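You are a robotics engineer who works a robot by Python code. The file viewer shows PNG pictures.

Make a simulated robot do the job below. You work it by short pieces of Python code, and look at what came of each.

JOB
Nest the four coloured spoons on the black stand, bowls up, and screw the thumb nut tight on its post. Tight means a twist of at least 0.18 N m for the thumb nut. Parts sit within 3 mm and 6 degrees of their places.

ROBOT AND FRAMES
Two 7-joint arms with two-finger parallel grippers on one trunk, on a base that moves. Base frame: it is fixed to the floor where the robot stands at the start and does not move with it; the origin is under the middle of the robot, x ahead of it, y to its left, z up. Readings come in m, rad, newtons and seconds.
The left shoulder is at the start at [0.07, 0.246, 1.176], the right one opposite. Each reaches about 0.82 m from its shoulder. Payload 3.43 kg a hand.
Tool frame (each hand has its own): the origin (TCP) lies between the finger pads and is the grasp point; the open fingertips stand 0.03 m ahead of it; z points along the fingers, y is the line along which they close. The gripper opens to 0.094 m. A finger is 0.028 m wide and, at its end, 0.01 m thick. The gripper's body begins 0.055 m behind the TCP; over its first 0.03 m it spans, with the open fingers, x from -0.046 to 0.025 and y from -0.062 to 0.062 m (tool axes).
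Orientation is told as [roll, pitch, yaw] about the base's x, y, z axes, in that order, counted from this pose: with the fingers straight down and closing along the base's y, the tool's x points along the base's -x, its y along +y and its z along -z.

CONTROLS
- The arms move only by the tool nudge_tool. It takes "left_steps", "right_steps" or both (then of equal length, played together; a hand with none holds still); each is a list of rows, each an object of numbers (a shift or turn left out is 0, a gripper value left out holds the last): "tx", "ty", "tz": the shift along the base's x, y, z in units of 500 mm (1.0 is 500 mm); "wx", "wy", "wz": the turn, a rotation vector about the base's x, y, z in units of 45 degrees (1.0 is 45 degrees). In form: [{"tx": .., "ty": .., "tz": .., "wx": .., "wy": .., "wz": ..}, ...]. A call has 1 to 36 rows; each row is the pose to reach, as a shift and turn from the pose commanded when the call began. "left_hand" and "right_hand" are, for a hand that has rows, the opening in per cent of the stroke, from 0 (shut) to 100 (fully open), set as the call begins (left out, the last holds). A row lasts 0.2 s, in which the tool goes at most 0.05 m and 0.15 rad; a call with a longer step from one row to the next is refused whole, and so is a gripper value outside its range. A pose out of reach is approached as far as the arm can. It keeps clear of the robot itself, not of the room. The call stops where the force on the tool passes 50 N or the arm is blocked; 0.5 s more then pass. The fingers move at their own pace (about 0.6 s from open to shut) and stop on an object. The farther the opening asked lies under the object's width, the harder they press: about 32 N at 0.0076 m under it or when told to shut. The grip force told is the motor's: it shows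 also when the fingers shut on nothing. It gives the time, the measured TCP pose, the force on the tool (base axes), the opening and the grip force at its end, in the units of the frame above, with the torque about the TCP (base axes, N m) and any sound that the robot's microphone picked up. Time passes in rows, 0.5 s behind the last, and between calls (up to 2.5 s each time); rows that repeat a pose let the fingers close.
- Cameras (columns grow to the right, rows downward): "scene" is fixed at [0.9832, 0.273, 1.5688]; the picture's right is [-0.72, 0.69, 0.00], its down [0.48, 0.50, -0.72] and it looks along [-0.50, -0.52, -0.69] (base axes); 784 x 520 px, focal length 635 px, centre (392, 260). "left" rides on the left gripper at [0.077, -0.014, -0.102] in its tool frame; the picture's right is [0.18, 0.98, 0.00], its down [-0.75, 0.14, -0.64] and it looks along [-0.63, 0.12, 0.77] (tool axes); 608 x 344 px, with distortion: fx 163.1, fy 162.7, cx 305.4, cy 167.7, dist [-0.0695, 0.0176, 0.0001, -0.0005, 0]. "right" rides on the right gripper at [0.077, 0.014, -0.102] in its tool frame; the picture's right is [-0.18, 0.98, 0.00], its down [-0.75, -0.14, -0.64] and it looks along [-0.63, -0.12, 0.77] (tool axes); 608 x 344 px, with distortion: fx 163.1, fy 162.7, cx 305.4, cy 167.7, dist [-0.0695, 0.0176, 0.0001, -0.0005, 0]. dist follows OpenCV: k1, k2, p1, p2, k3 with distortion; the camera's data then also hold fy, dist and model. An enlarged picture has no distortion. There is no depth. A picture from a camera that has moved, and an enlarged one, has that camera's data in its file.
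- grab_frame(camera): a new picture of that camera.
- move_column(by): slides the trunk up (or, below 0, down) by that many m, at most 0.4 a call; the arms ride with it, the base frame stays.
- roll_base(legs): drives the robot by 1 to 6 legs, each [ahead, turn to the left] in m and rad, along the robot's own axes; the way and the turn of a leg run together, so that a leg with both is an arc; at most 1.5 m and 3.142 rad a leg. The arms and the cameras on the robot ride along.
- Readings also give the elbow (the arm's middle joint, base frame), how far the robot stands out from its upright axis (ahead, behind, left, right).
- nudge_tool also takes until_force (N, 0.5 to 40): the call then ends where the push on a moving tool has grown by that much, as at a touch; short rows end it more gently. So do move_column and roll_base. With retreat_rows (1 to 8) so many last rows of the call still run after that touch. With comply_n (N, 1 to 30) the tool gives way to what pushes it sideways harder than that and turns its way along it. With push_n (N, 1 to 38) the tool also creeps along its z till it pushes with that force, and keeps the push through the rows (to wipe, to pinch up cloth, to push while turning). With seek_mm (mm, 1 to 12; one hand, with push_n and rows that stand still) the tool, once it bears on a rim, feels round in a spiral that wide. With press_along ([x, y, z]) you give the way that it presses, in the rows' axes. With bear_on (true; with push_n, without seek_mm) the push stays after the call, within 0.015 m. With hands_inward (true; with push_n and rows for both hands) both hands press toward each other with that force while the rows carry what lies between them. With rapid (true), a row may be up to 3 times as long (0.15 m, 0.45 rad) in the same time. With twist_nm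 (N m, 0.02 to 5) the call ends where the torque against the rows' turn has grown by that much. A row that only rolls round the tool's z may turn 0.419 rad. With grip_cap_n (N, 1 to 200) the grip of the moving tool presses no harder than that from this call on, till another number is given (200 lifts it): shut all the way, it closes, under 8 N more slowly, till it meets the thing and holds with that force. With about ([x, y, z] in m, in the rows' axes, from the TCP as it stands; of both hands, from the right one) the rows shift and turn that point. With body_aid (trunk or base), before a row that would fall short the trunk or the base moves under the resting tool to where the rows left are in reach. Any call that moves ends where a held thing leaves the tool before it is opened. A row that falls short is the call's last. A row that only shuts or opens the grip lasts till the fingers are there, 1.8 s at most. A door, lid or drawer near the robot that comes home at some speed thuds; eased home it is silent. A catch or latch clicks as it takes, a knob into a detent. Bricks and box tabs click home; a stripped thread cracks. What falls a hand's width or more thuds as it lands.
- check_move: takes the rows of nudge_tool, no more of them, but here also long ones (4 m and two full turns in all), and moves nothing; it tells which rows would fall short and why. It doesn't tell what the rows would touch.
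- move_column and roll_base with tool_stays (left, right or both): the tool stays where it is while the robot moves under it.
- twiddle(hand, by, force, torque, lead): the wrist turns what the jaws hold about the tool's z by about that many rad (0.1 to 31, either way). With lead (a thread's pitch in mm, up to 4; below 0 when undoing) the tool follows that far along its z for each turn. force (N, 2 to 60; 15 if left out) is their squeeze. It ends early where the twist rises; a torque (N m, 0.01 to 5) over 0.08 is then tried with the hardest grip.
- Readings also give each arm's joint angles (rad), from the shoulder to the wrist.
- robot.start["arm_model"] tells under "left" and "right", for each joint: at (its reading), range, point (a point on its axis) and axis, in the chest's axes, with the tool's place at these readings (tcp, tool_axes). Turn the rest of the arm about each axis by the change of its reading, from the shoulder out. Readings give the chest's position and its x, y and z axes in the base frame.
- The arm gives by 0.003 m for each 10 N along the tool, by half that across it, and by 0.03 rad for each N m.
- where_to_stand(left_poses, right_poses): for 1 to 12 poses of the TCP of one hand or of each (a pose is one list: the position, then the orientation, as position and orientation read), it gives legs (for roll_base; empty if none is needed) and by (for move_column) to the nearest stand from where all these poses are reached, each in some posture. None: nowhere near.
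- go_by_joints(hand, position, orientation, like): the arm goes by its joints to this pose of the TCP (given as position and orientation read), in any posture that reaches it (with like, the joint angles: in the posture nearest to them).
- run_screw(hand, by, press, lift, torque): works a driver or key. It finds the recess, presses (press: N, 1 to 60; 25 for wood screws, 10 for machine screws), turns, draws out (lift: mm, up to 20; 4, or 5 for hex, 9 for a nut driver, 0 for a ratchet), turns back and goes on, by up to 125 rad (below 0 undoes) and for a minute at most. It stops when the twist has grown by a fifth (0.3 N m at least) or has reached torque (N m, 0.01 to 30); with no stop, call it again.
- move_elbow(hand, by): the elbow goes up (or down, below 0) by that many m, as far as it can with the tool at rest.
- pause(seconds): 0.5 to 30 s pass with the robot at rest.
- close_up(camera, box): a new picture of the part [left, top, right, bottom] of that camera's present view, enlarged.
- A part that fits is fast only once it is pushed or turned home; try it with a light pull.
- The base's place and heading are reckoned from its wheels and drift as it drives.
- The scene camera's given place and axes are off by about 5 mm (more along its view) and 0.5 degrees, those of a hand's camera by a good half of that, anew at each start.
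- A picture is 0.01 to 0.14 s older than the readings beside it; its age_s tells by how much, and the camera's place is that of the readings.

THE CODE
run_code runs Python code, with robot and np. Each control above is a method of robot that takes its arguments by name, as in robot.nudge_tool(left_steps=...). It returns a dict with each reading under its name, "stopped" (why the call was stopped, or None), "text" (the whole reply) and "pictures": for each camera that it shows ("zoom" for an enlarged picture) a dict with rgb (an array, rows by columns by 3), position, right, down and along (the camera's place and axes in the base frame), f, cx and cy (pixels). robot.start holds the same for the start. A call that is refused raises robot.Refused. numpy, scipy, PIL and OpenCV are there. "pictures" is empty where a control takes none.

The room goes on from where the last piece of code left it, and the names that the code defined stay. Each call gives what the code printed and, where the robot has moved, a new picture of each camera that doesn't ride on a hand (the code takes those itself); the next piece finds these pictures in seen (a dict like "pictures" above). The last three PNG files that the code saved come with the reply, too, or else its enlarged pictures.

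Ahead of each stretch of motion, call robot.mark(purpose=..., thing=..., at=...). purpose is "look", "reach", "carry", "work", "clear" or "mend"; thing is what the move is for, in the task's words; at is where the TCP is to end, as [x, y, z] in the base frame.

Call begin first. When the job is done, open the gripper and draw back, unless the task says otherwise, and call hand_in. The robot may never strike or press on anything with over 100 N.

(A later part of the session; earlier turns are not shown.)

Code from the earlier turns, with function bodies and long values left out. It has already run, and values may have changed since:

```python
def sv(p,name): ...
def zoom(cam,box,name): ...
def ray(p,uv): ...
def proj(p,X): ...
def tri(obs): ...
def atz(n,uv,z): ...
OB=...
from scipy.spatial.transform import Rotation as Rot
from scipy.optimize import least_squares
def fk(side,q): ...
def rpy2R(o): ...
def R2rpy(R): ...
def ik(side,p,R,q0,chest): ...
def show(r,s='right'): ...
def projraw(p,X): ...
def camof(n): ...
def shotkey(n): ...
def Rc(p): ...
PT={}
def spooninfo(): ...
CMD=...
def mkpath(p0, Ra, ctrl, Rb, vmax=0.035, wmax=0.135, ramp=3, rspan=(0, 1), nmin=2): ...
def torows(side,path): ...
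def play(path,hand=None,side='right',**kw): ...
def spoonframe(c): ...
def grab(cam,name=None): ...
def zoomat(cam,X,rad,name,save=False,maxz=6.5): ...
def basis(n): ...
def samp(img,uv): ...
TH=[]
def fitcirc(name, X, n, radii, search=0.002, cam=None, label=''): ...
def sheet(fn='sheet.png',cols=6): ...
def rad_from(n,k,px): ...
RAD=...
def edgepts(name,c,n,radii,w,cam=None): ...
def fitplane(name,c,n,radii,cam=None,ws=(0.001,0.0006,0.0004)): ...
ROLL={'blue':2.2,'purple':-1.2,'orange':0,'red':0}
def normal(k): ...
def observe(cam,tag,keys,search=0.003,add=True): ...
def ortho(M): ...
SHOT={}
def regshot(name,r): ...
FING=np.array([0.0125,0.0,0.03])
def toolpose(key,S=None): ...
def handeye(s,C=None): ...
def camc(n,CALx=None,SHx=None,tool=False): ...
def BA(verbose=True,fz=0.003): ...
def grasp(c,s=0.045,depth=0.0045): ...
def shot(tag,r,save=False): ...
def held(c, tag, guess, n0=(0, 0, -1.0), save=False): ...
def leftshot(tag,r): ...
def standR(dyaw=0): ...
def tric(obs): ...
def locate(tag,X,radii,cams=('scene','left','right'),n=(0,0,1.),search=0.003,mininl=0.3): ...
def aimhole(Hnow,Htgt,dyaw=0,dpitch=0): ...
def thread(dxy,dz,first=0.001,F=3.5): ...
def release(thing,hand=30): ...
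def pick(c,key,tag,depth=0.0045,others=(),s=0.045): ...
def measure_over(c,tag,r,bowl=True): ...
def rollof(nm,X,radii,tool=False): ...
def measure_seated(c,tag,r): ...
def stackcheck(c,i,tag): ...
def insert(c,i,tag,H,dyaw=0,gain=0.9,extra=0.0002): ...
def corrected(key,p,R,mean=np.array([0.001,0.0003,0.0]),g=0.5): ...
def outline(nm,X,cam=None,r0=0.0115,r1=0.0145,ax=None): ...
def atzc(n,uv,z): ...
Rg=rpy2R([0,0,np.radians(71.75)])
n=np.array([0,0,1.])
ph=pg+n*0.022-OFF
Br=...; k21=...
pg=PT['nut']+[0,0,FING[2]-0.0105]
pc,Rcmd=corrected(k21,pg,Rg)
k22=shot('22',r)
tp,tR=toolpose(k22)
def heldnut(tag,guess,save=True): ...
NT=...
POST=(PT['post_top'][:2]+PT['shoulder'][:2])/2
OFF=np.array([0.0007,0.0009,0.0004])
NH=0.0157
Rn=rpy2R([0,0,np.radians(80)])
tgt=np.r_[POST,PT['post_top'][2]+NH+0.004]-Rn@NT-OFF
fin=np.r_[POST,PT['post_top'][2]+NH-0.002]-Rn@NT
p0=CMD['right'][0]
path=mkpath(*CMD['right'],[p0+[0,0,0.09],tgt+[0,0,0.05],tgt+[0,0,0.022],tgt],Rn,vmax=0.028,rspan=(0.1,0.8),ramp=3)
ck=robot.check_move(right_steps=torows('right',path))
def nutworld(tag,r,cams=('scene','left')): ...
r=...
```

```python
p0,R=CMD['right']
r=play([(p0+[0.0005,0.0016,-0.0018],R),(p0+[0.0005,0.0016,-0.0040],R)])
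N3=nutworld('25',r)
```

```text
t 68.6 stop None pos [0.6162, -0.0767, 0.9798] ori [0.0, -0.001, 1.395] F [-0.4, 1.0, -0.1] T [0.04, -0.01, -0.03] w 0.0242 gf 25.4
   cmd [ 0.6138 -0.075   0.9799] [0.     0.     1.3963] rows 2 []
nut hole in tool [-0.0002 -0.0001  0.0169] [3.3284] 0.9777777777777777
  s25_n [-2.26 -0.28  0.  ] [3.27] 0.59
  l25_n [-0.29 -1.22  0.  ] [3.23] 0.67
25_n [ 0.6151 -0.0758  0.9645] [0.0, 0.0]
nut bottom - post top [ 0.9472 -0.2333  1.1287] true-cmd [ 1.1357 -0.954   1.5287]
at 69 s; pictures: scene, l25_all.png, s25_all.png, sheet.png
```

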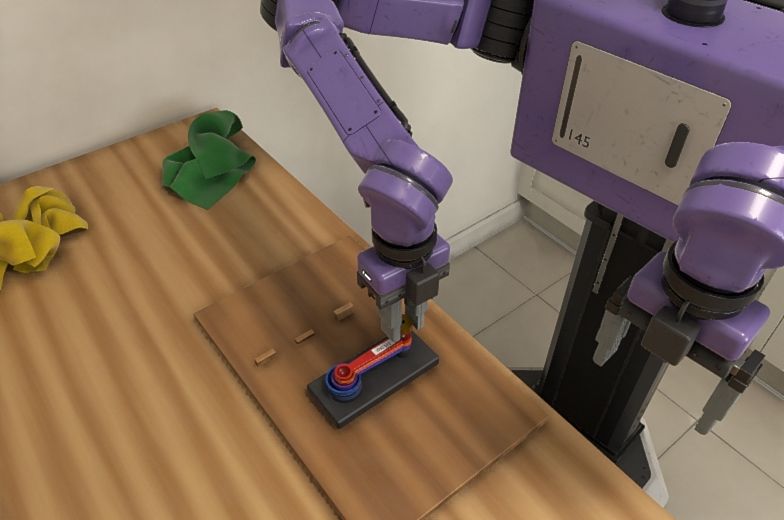

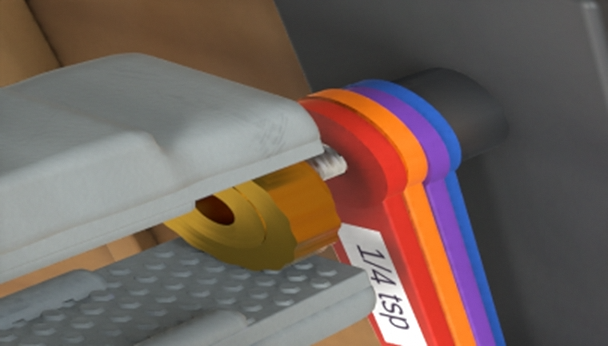

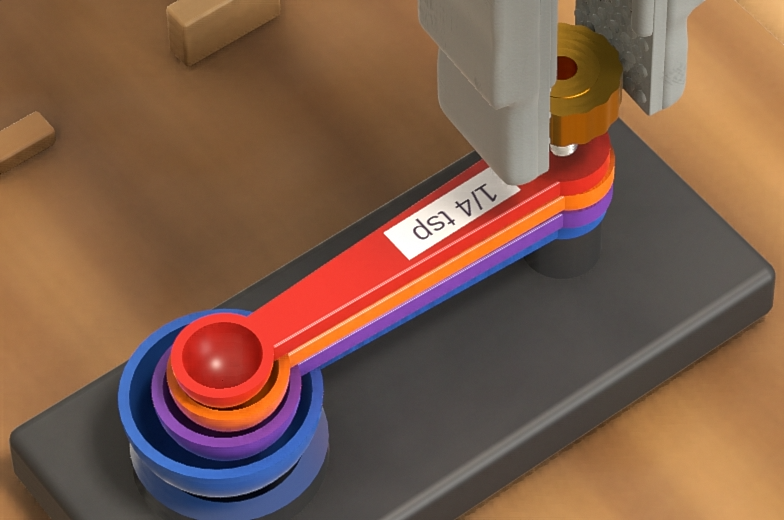

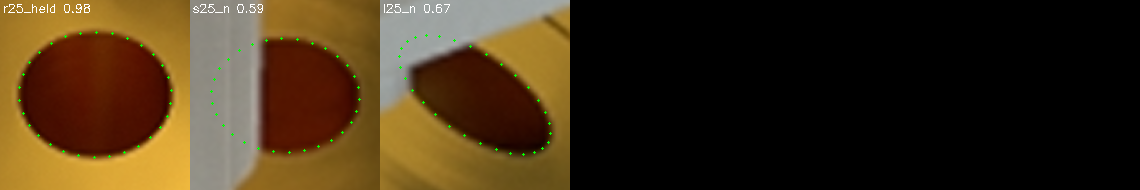

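```python
p0,R=CMD['right'];PN=p0+[-0.0006,0.0001,0]
r=play([(PN-[0,0,z],R) for z in np.arange(1,10)*0.0009],until_force=4.0)
N3=nutworld('26',r)
```

```text
t 71.0 stop stopped in row 9 (right hand): the force on the tool changed by as much as was asked; the commanded pose now lies on the row's line, as far along as the tool got pos [0.6139, -0.0759, 0.973] ori [0.0, -0.001, 1.395] F [-0.1, -0.1, 0.1] T [-0.01, 0.02, 0.02] w 0.0242 gf 25.6
clock: 71.0
left_position: [0.5604, 0.1989, 1.0859]
left_orientation: [0.0, 0.0, 0.002]
left_contact_force: [0.4, 0.1, -0.1]
left_torque: [-0.01, -0.01, -0.02]
left_width: 0.0941
left_gripper_force: 0.0
left_joint angles: [2.782, 0.801, 0.609, 2.234, -0.496, -1.471, 1.351]
left_elbow: [0.349, 0.4444, 1.3692]
right_position: [0.6139, -0.0759, 0.973]
right_orientation: [0.0, -0.001, 1.395]
right_contact_force: [-0.1, -0.1, 0.1]
right_torque: [-0.01, 0.02, 0.02]
right_width: 0.0242
right_gripper_force: 25.6
right_joint angles: [1.859, 0.585, 1.237, 1.944, -0.935, -1.583, 0.37]
right_elbow: [0.5008, -0.3813, 1.2394]
right joints allow a turn about the tool's z of: [3.84, -4.014]
trunk travel left (down, up): [-0.756, 0.084]
robot x, y, heading: [0.1816, -0.0034, 0.003]
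stands out: [0.489, 0.272, 0.519, 0.452]
chest position: [0.1805, 0.0008, 1.1765]
chest axes: [[1.0, 0.0008, -0.0001], [-0.0008, 1.0, 0.0], [0.0001, 0.0, 1.0]]
stopped in row 9 (right hand): the force on the tool changed by as much as was asked; the commanded pose now lies on the row's line, as far along as the tool got
   cmd [ 0.6139 -0.0759  0.973 ] [0.     0.     1.3963] rows 9 []
nut hole in tool [-0.0001 -0.0001  0.0169] [3.3119] 0.9777777777777777
  s26_n [-0.89 -0.33  0.  ] [3.27] 0.59
  l26_n [ 0.7  -1.09  0.  ] [3.21] 0.64
26_n [ 0.614  -0.0754  0.9574] [0.01, 0.01]
nut bottom - post top [-0.2071  0.1972 -5.9482] true-cmd [-0.0701  0.4623  1.3585]
at 71 s; pictures: scene, l26_all.png, s26_all.png, sheet.png
```

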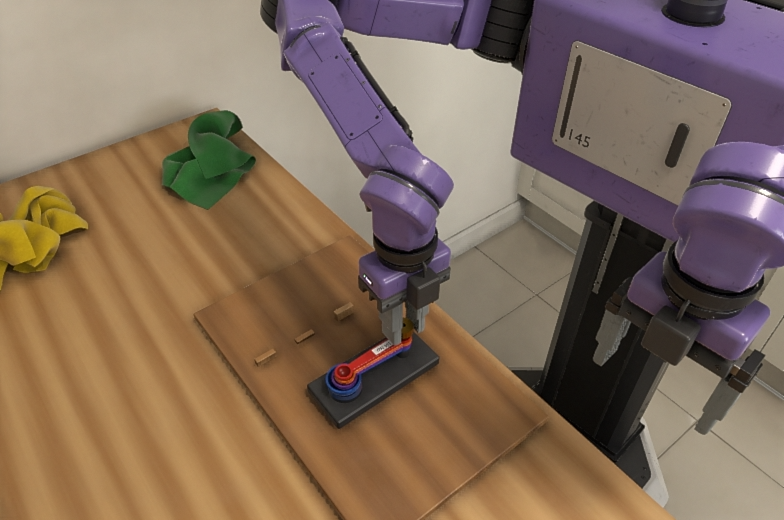

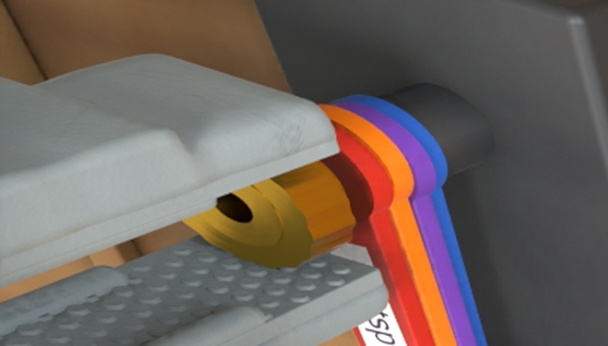

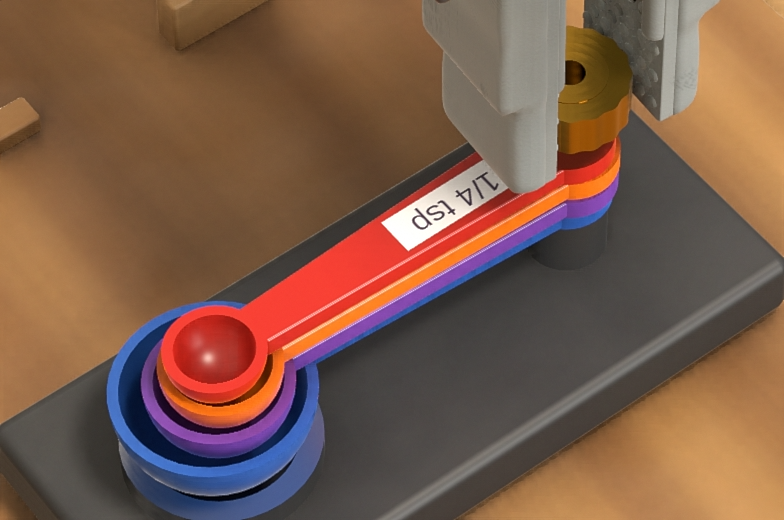

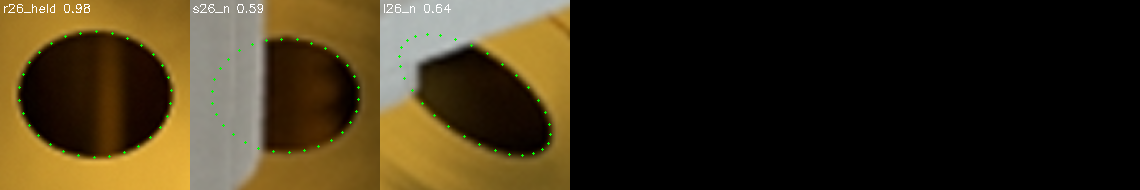

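```python
robot.mark(purpose='work',thing='thumb nut',at=[float(POST[0]),float(POST[1]),0.9695])
r=robot.twiddle(hand='right',by=6.3,force=15,torque=0.27,lead=1.0);show(r);print(r['text'])
CMD['right']=[np.array(r['right_position']),rpy2R(r['right_orientation'])]
N3=nutworld('27',r)
```

```text
t 84.6 stop None pos [0.6139, -0.0768, 0.9739] ori [-0.003, -0.005, -1.766] F [0.0, -1.0, 0.7] T [0.02, -0.01, -0.02] w 0.0393 gf 0.1
clock: 84.6
left_position: [0.5599, 0.1999, 1.0857]
left_orientation: [0.0, 0.0, 0.002]
left_contact_force: [-0.8, -0.4, 0.4]
left_mean force: [-0.38, -0.04, -0.11]
left_torque: [0.02, 0.0, 0.0]
left_width: 0.0941
left_gripper_force: 0.0
left_joint angles: [2.782, 0.801, 0.611, 2.234, -0.496, -1.473, 1.351]
left_elbow: [0.349, 0.4444, 1.3692]
right_position: [0.6139, -0.0768, 0.9739]
right_orientation: [-0.003, -0.005, -1.766]
right_contact_force: [0.0, -1.0, 0.7]
right_mean force: [-0.06, 0.21, -0.38]
right_torque: [0.02, -0.01, -0.02]
right_width: 0.0393
right_gripper_force: 0.1
right_joint angles: [2.674, -0.295, 0.342, 1.941, 0.351, -0.78, 2.29]
right_elbow: [0.3963, -0.1541, 1.4076]
trunk travel left (down, up): [-0.756, 0.084]
robot x, y, heading: [0.1816, -0.0034, 0.003]
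stands out: [0.493, 0.272, 0.518, 0.315]
chest position: [0.1794, -0.0002, 1.1772]
chest axes: [[1.0, 0.0008, -0.0005], [-0.0008, 1.0, 0.0005], [0.0005, -0.0005, 1.0]]
fingers rolled: 6.301
strokes: 3
nut hole in tool [ 0.0004 -0.0005  0.0169] [3.3179] 1.0
  s27_n [0.84 1.37 0.  ] [3.27] 0.99
  l27_n [-0.67  3.09  0.  ] [3.24] 0.93
27_n [ 0.6136 -0.0755  0.9555] [0.37, 0.37]
nut bottom - post top [-0.5719  0.0899 -7.9164] true-cmd [ 0.1884  0.8843 -1.5096]
at 85 s; pictures: scene, l27_all.png, s27_all.png, sheet.png
```

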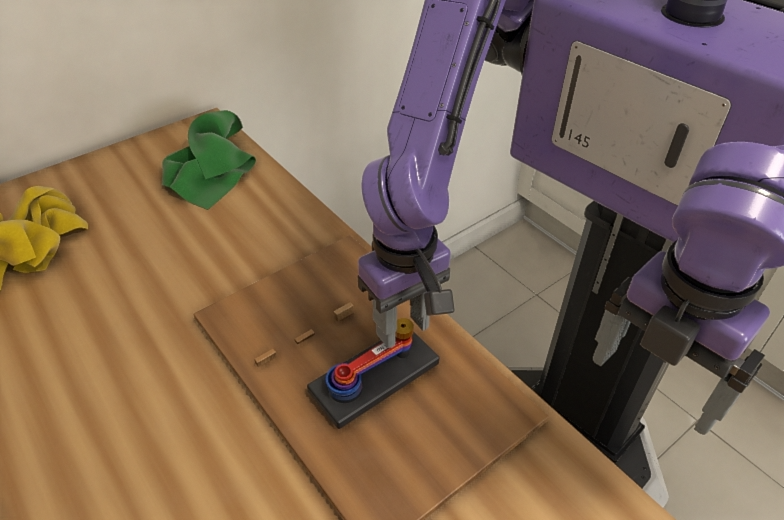

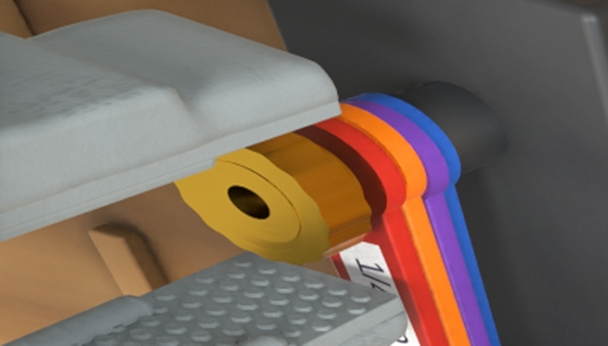

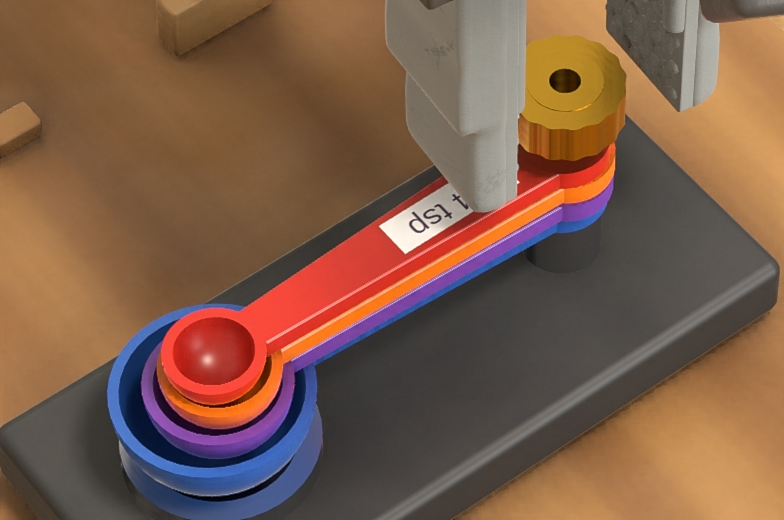

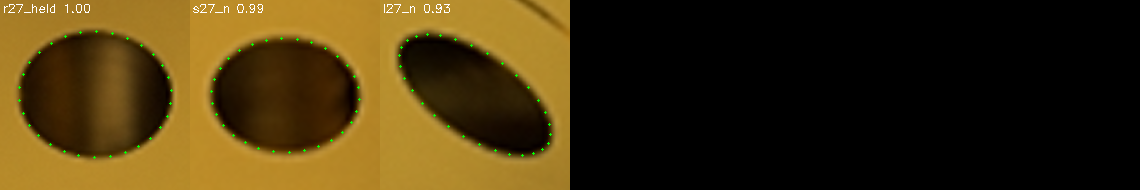

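```python
def nutz(nm):
    X=np.r_[POST,0.9555];uv,c,rr,inl=fitcirc(nm,X,[0,0,1],[0.00329],0.003);o,d=ray(camc(nm),uv);t=((POST-o[:2])@d[:2])/(d[:2]@d[:2]);P=o+t*d
    print(nm,'gap to red (mm)',round((P[2]-NH-PT['shoulder'][2]-0.01992)*1000,2),'side',np.round((P[:2]-POST)*1000,2),inl);return P[2]
for nm in ['s26_n','l26_n','s27_n','l27_n']: nutz(nm)
stackcheck('red',4,'27');TH.clear()
```

```text
s26_n gap to red (mm) 3.65 side [-0.2   0.21] 0.5888888888888889
l26_n gap to red (mm) 3.44 side [-0.09 -0.05] 0.6444444444444445
s27_n gap to red (mm) 2.64 side [-0.25  0.26] 1.0
l27_n gap to red (mm) 1.04 side [-0.22 -0.11] 0.9555555555555556
  s27_redh [0.46 1.48 0.  ] [ 3.5  10.61] 0.14
  l27_redh [-0.99  0.78  0.  ] [ 3.42 10.63] 0.21
  s27_redb [-0.04  0.2   0.  ] [10.64  8.29] 0.84
  l27_redb [-0.81  1.56  0.  ] [10.58  8.28] 0.86
27_redb [ 0.7036 -0.085   0.9375] [0.41, 0.41]
red hole-shoulder None bowl-ring [-0.12  0.26 19.32]
at 85 s; pictures: 321_zoom.png, 322_zoom.png, 323_zoom.png
```

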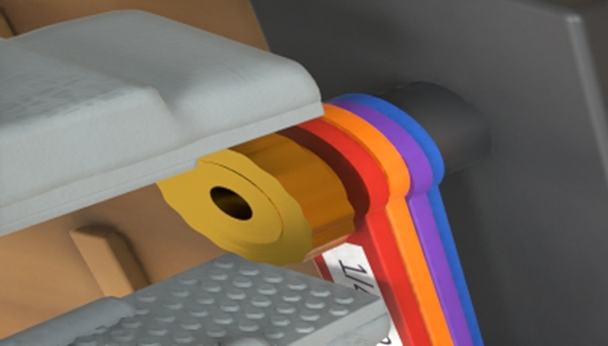

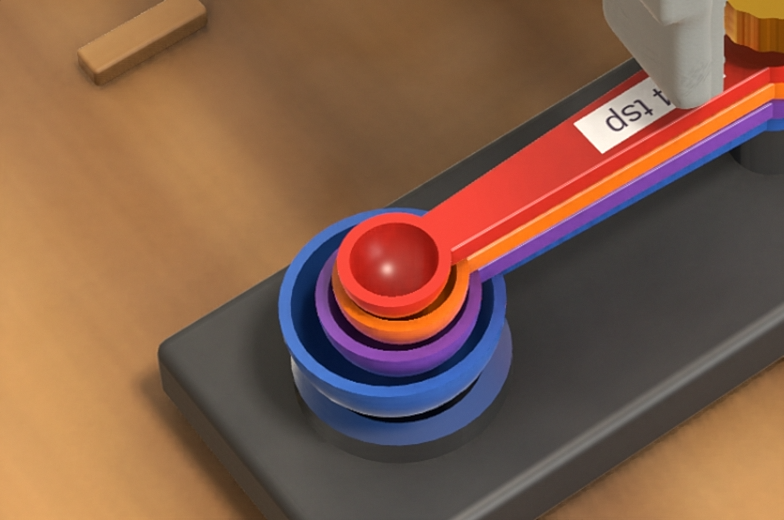

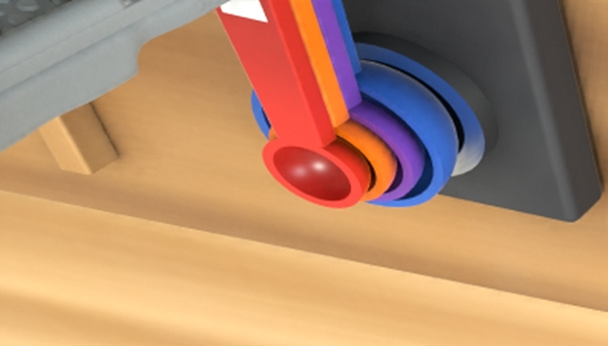

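```python
robot.mark(purpose='work',thing='thumb nut',at=[float(POST[0]),float(POST[1]),0.970])
r=robot.twiddle(hand='right',by=24,force=15,torque=0.27,lead=1.0);show(r);print(r['text'])
CMD['right']=[np.array(r['right_position']),rpy2R(r['right_orientation'])]
N3=nutworld('28',r);nutz('s28_n');TH.clear()
```

```text
t 156.0 stop the twist at the wrist rose to the torque asked for pos [0.614, -0.0749, 0.9663] ori [0.006, 0.007, 1.303] F [0.3, 0.3, 0.1] T [0.02, 0.0, -0.01] w 0.038 gf 0.0
clock: 156.0
left_position: [0.5589, 0.1997, 1.086]
left_orientation: [0.0, 0.0, 0.002]
left_contact_force: [-0.2, -0.6, 0.6]
left_mean force: [0.17, 0.23, -0.35]
left_torque: [-0.01, 0.01, 0.0]
left_width: 0.0941
left_gripper_force: 0.0
left_joint angles: [2.782, 0.801, 0.609, 2.234, -0.496, -1.473, 1.351]
left_elbow: [0.349, 0.4444, 1.3692]
right_position: [0.614, -0.0749, 0.9663]
right_orientation: [0.006, 0.007, 1.303]
right_contact_force: [0.3, 0.3, 0.1]
right_mean force: [-0.19, 0.08, 0.46]
right_torque: [0.02, 0.0, -0.01]
right_width: 0.038
right_gripper_force: 0.0
right_joint angles: [2.318, 0.286, 0.731, 1.937, -0.654, -1.058, 0.089]
right_elbow: [0.4716, -0.3091, 1.3499]
trunk travel left (down, up): [-0.756, 0.084]
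robot x, y, heading: [0.1816, -0.0034, 0.003]
stands out: [0.491, 0.272, 0.519, 0.379]
chest position: [0.1798, 0.0007, 1.1756]
chest axes: [[1.0, 0.0008, -0.0002], [-0.0008, 1.0, -0.0001], [0.0002, 0.0001, 1.0]]
fingers rolled: 19.879
strokes: 10
stopped: the twist at the wrist rose to the torque asked for
nut hole in tool [-0.0029 -0.0005  0.0169] [3.4096] 0.8333333333333334
  s28_n [-3.64 -5.14  0.  ] [3.33] 0.88
  l28_n [-4.21 -2.99  0.  ] [3.12] 0.24
s28_n gap to red (mm) -0.5 side [-0.37  0.39] 0.8888888888888888
at 156 s; pictures: scene, l28_all.png, s28_all.png, sheet.png
```

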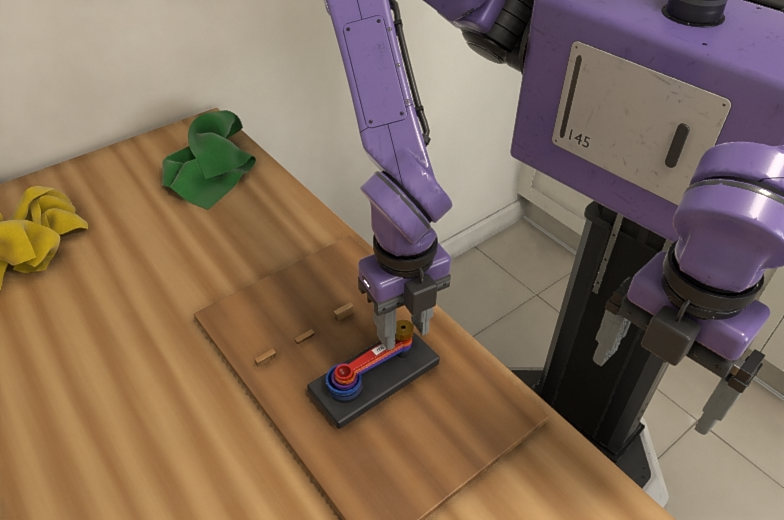

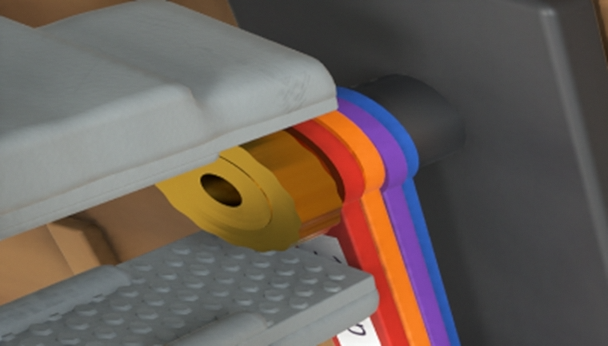

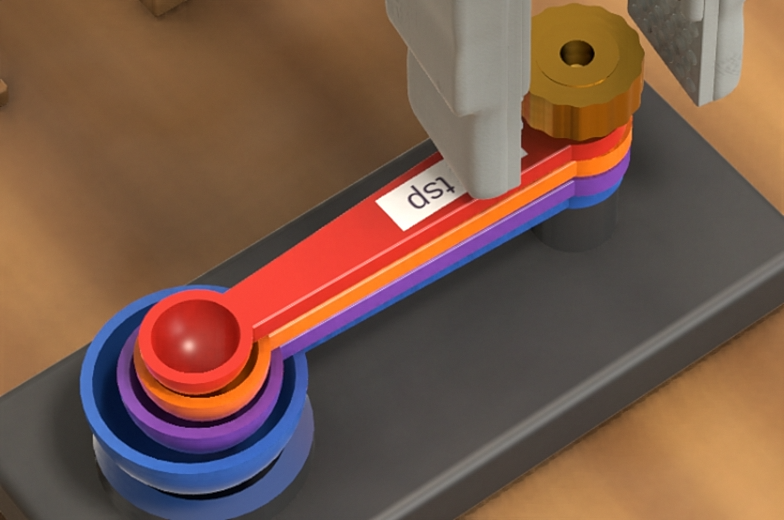

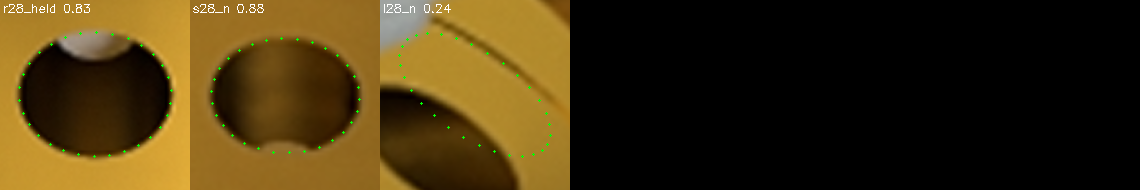

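```python
k28=shotkey('right28');print(k28 in SHOT, shotkey('left28') in SHOT)
PT['nutS']=np.r_[POST,0.9533];RAD['nutS']=[0.00329];OB['nutS']=[]
PT['redS']=np.r_[PT['ring'][:2],0.9381];RAD['redS']=RAD['red_bowl'];OB['redS']=[]
for cam in ['scene','left','right']: observe(cam,'28',['nutS','redS'],search=0.003)
uv,c,rr,inl=fitcirc('s21_redb',Br,[0,0,1],RAD['red_bowl'],0.001);print('red bowl before',c)
uv,c,rr,inl=fitcirc('s28_redS',Br,[0,0,1],RAD['red_bowl'],0.002);print('red bowl now   ',c);RB=c
# tool position from the rays to the red bowl and the nut, with the read orientation
R=rpy2R(r['right_orientation']);obs={o[0]:o[1] for k in ['nutS','redS'] for o in OB[k]};print(list(obs))
def f(x):
    tp=x[:3];N=x[3:6];dl=x[6:9];Rr=Rot.from_rotvec(x[9:12]).as_matrix()@R;res=[x[9:12]/0.002,dl/0.001,(N[:2]-POST)/0.0005]
    for nm,X in [('r28_nutS',N),('r28_redS',RB)]:
        if nm in obs: res.append((proj(camc(nm,tool=True),Rr.T@(X-tp))-obs[nm])/0.7)
    res.append((proj(camc('s28_nutS'),N)-obs['s28_nutS'])/0.5)
    for nm,X in [('l28_nutS',N),('l28_redS',RB)]:
        if nm in obs: res.append((proj(camc(nm),X-dl)-obs[nm])/0.7)
    for nm,sx,sy,uv in [('s28_all',-1,1,(701,105)),('l28_all',-1,1,(338,107))]:
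        X=tp+Rr@[sx*FING[0],sy*(0.019+FING[1]),FING[2]];res.append((proj(camc(nm),X-(dl if nm[0]=='l' else 0))-uv)/2.0)
    return np.concatenate(res)
s=least_squares(f,np.r_[r['right_position'],PT['nutS'],np.zeros(6)],method='lm');sd=np.sqrt(np.diag(np.linalg.inv(s.jac.T@s.jac)))
print(s.x,sd*1000,s.fun);print('tip over red (mm)',(s.x[2]-FING[2]-RB[2])*1000,'nut top over red',(s.x[5]-RB[2])*1000)
print('nut height on board',[round((PT['nut'][2]-(PT[c+'_hole'][2]-0.005*spoonframe(c)[2][2]-0.01055*spoonframe(c)[0][2]))*1000,2) for c in ROLL])
OB.pop('nutS');OB.pop('redS');sheet();zoomat('right',[PT['nutS'],PT['shoulder'],PT['shoulder']+[0.04,0,0.02]],0.02,'r28_all',True);
```

```text
True True
s28_nutS [-0.36  0.37  0.  ] [3.29] 0.87
s28_redS [-0.19  0.17  0.  ] [10.64  8.29] 0.81
l28_nutS [-1.89  1.1   0.  ] [3.27] 0.97
l28_redS [-1.59  0.81  0.  ] [10.58  8.28] 0.86
r28_nutS [-0.33  0.78  0.  ] [3.28] 0.83
r28_redS [-0.85  0.62  0.  ] [10.53  8.23] 0.88
red bowl before [ 0.7039 -0.0852  0.9381]
red bowl now    [ 0.7035 -0.085   0.9381]
['s28_nutS', 'l28_nutS', 'r28_nutS', 's28_redS', 'l28_redS', 'r28_redS']
[ 0.6138 -0.0757  0.967   0.6138 -0.0752  0.9534  0.0013 -0.0004  0.0003  0.     -0.0012 -0.0007] [0.1532 0.1522 0.1929 0.1066 0.1108 0.1545 0.3663 0.5213 0.4795 1.9824 1.7776 1.4704] [ 0.02   -0.616  -0.3524  1.286  -0.3697  0.3253 -0.675   0.8063  0.0923 -0.3823 -0.4113  0.1929  0.1057 -0.2293  0.113   0.8156  0.063  -0.5343 -1.7117
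  0.4528 -0.7191 -0.6826]
tip over red (mm) 1.2610982950505 nut top over red 15.249359937813068
nut height on board [np.float64(15.26), np.float64(15.29), np.float64(15.13), np.float64(15.33)]
at 156 s; pictures: sheet.png, r28_all.png
```

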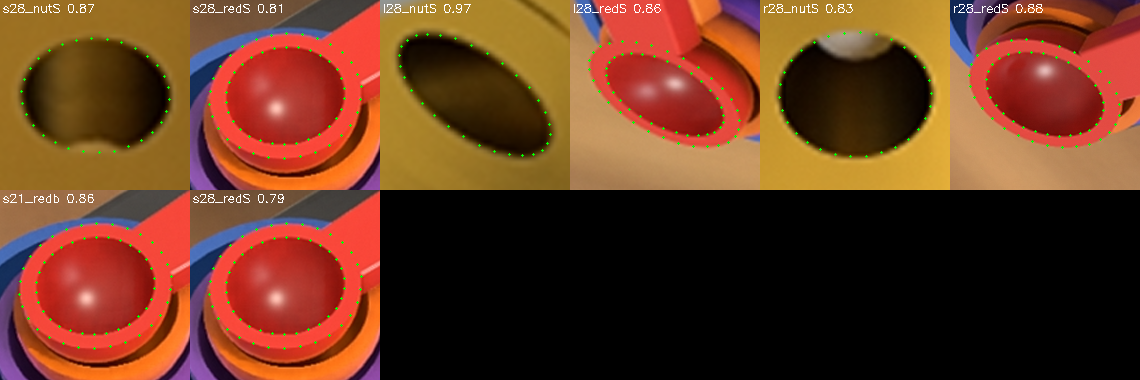

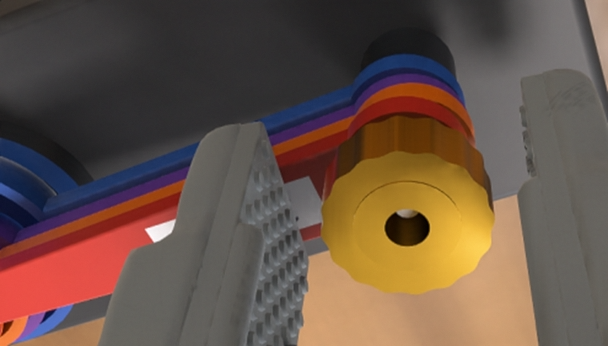

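```python
p0,R=CMD['right'];pe=np.array([0.575,-0.17,1.11])
path=mkpath(p0,R,[p0+[0,0,0.06],p0+[0,0,0.12],pe],R,vmax=0.032,ramp=2.5);ck=robot.check_move(right_steps=torows('right',path));print(ck['text'])
if 'every row is in reach' in ck['text']:
    robot.mark(purpose='clear',thing='thumb nut',at=pe.tolist())
    r=play(path);grab('scene');TH.clear()
    zoomat('scene',np.r_[PT['ring'][:2],0.928],0.03,'s30_b')
    for i,c in enumerate(['blue','purple','orange','red']):
        X=np.r_[PT['ring'][:2],PT['shoulder'][2]+0.005*(i+1)];uv,cc,rr,inl=fitcirc('s30_b',X,[0,0,1],RAD[c+'_bowl'],0.002,label=c);print(c,'bowl off ring centre (mm)',np.round((cc-X)*1000,2),round(inl,2))
    zoomat('scene',PT['nutS'],0.02,'s30_n');print(nutz('s30_n'),nutz('s28_n'));sheet()
    zoomat('scene',[PT['nutS'],PT['ring']],0.035,'s30_stack',True)
```

```text
every row is in reach
t 158.4 stop None pos [0.5756, -0.1712, 1.1094] ori [0.005, 0.005, 1.305] F [-0.1, -0.4, 0.2] T [-0.04, 0.02, 0.02] w 0.038 gf 0.1
   cmd [ 0.575 -0.17   1.11 ] [0.006 0.007 1.303] rows 9 []
blue bowl off ring centre (mm) [-0.32 -1.46  0.  ] 0.64
purple bowl off ring centre (mm) [-0.32  0.64  0.  ] 0.56
orange bowl off ring centre (mm) [-1.09 -0.74  0.  ] 0.24
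red bowl off ring centre (mm) [-0.17  0.23  0.  ] 0.81
s30_n gap to red (mm) -0.51 side [-0.36  0.38] 0.8888888888888888
s28_n gap to red (mm) -0.5 side [-0.37  0.39] 0.8888888888888888
0.9532973387115612 0.9533033713045629
at 158 s; pictures: scene, sheet.png, s30_stack.png
```

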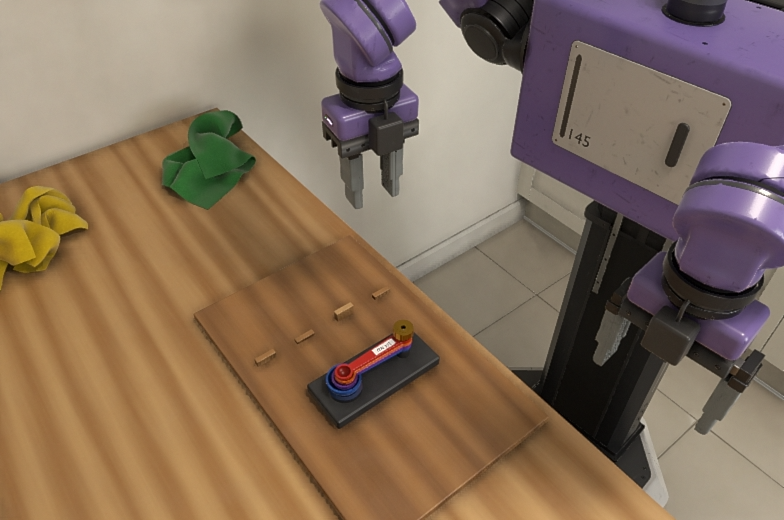

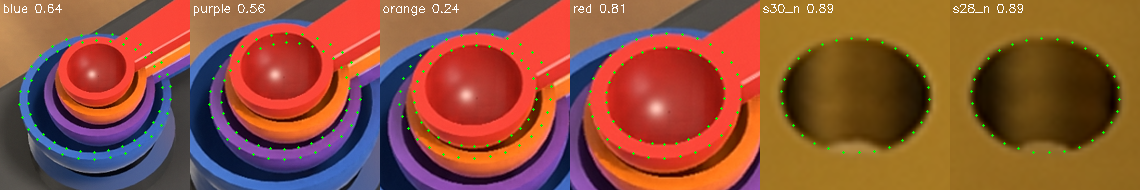

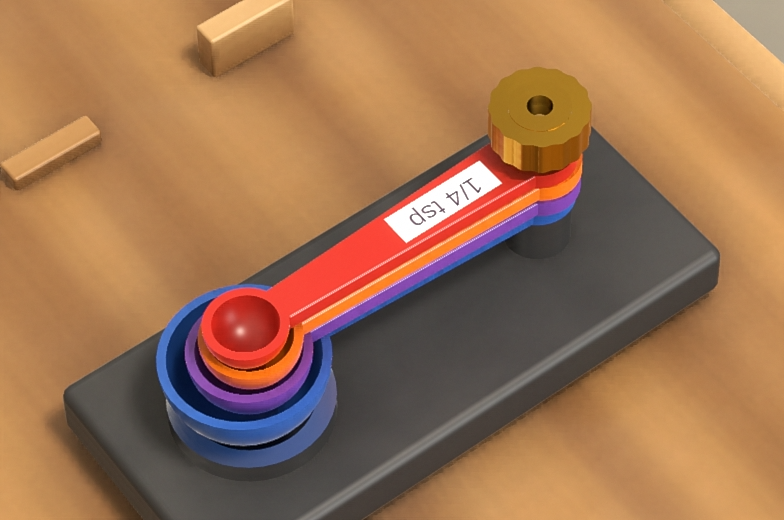

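Request:
hand_in()

```text
Handed in.
```

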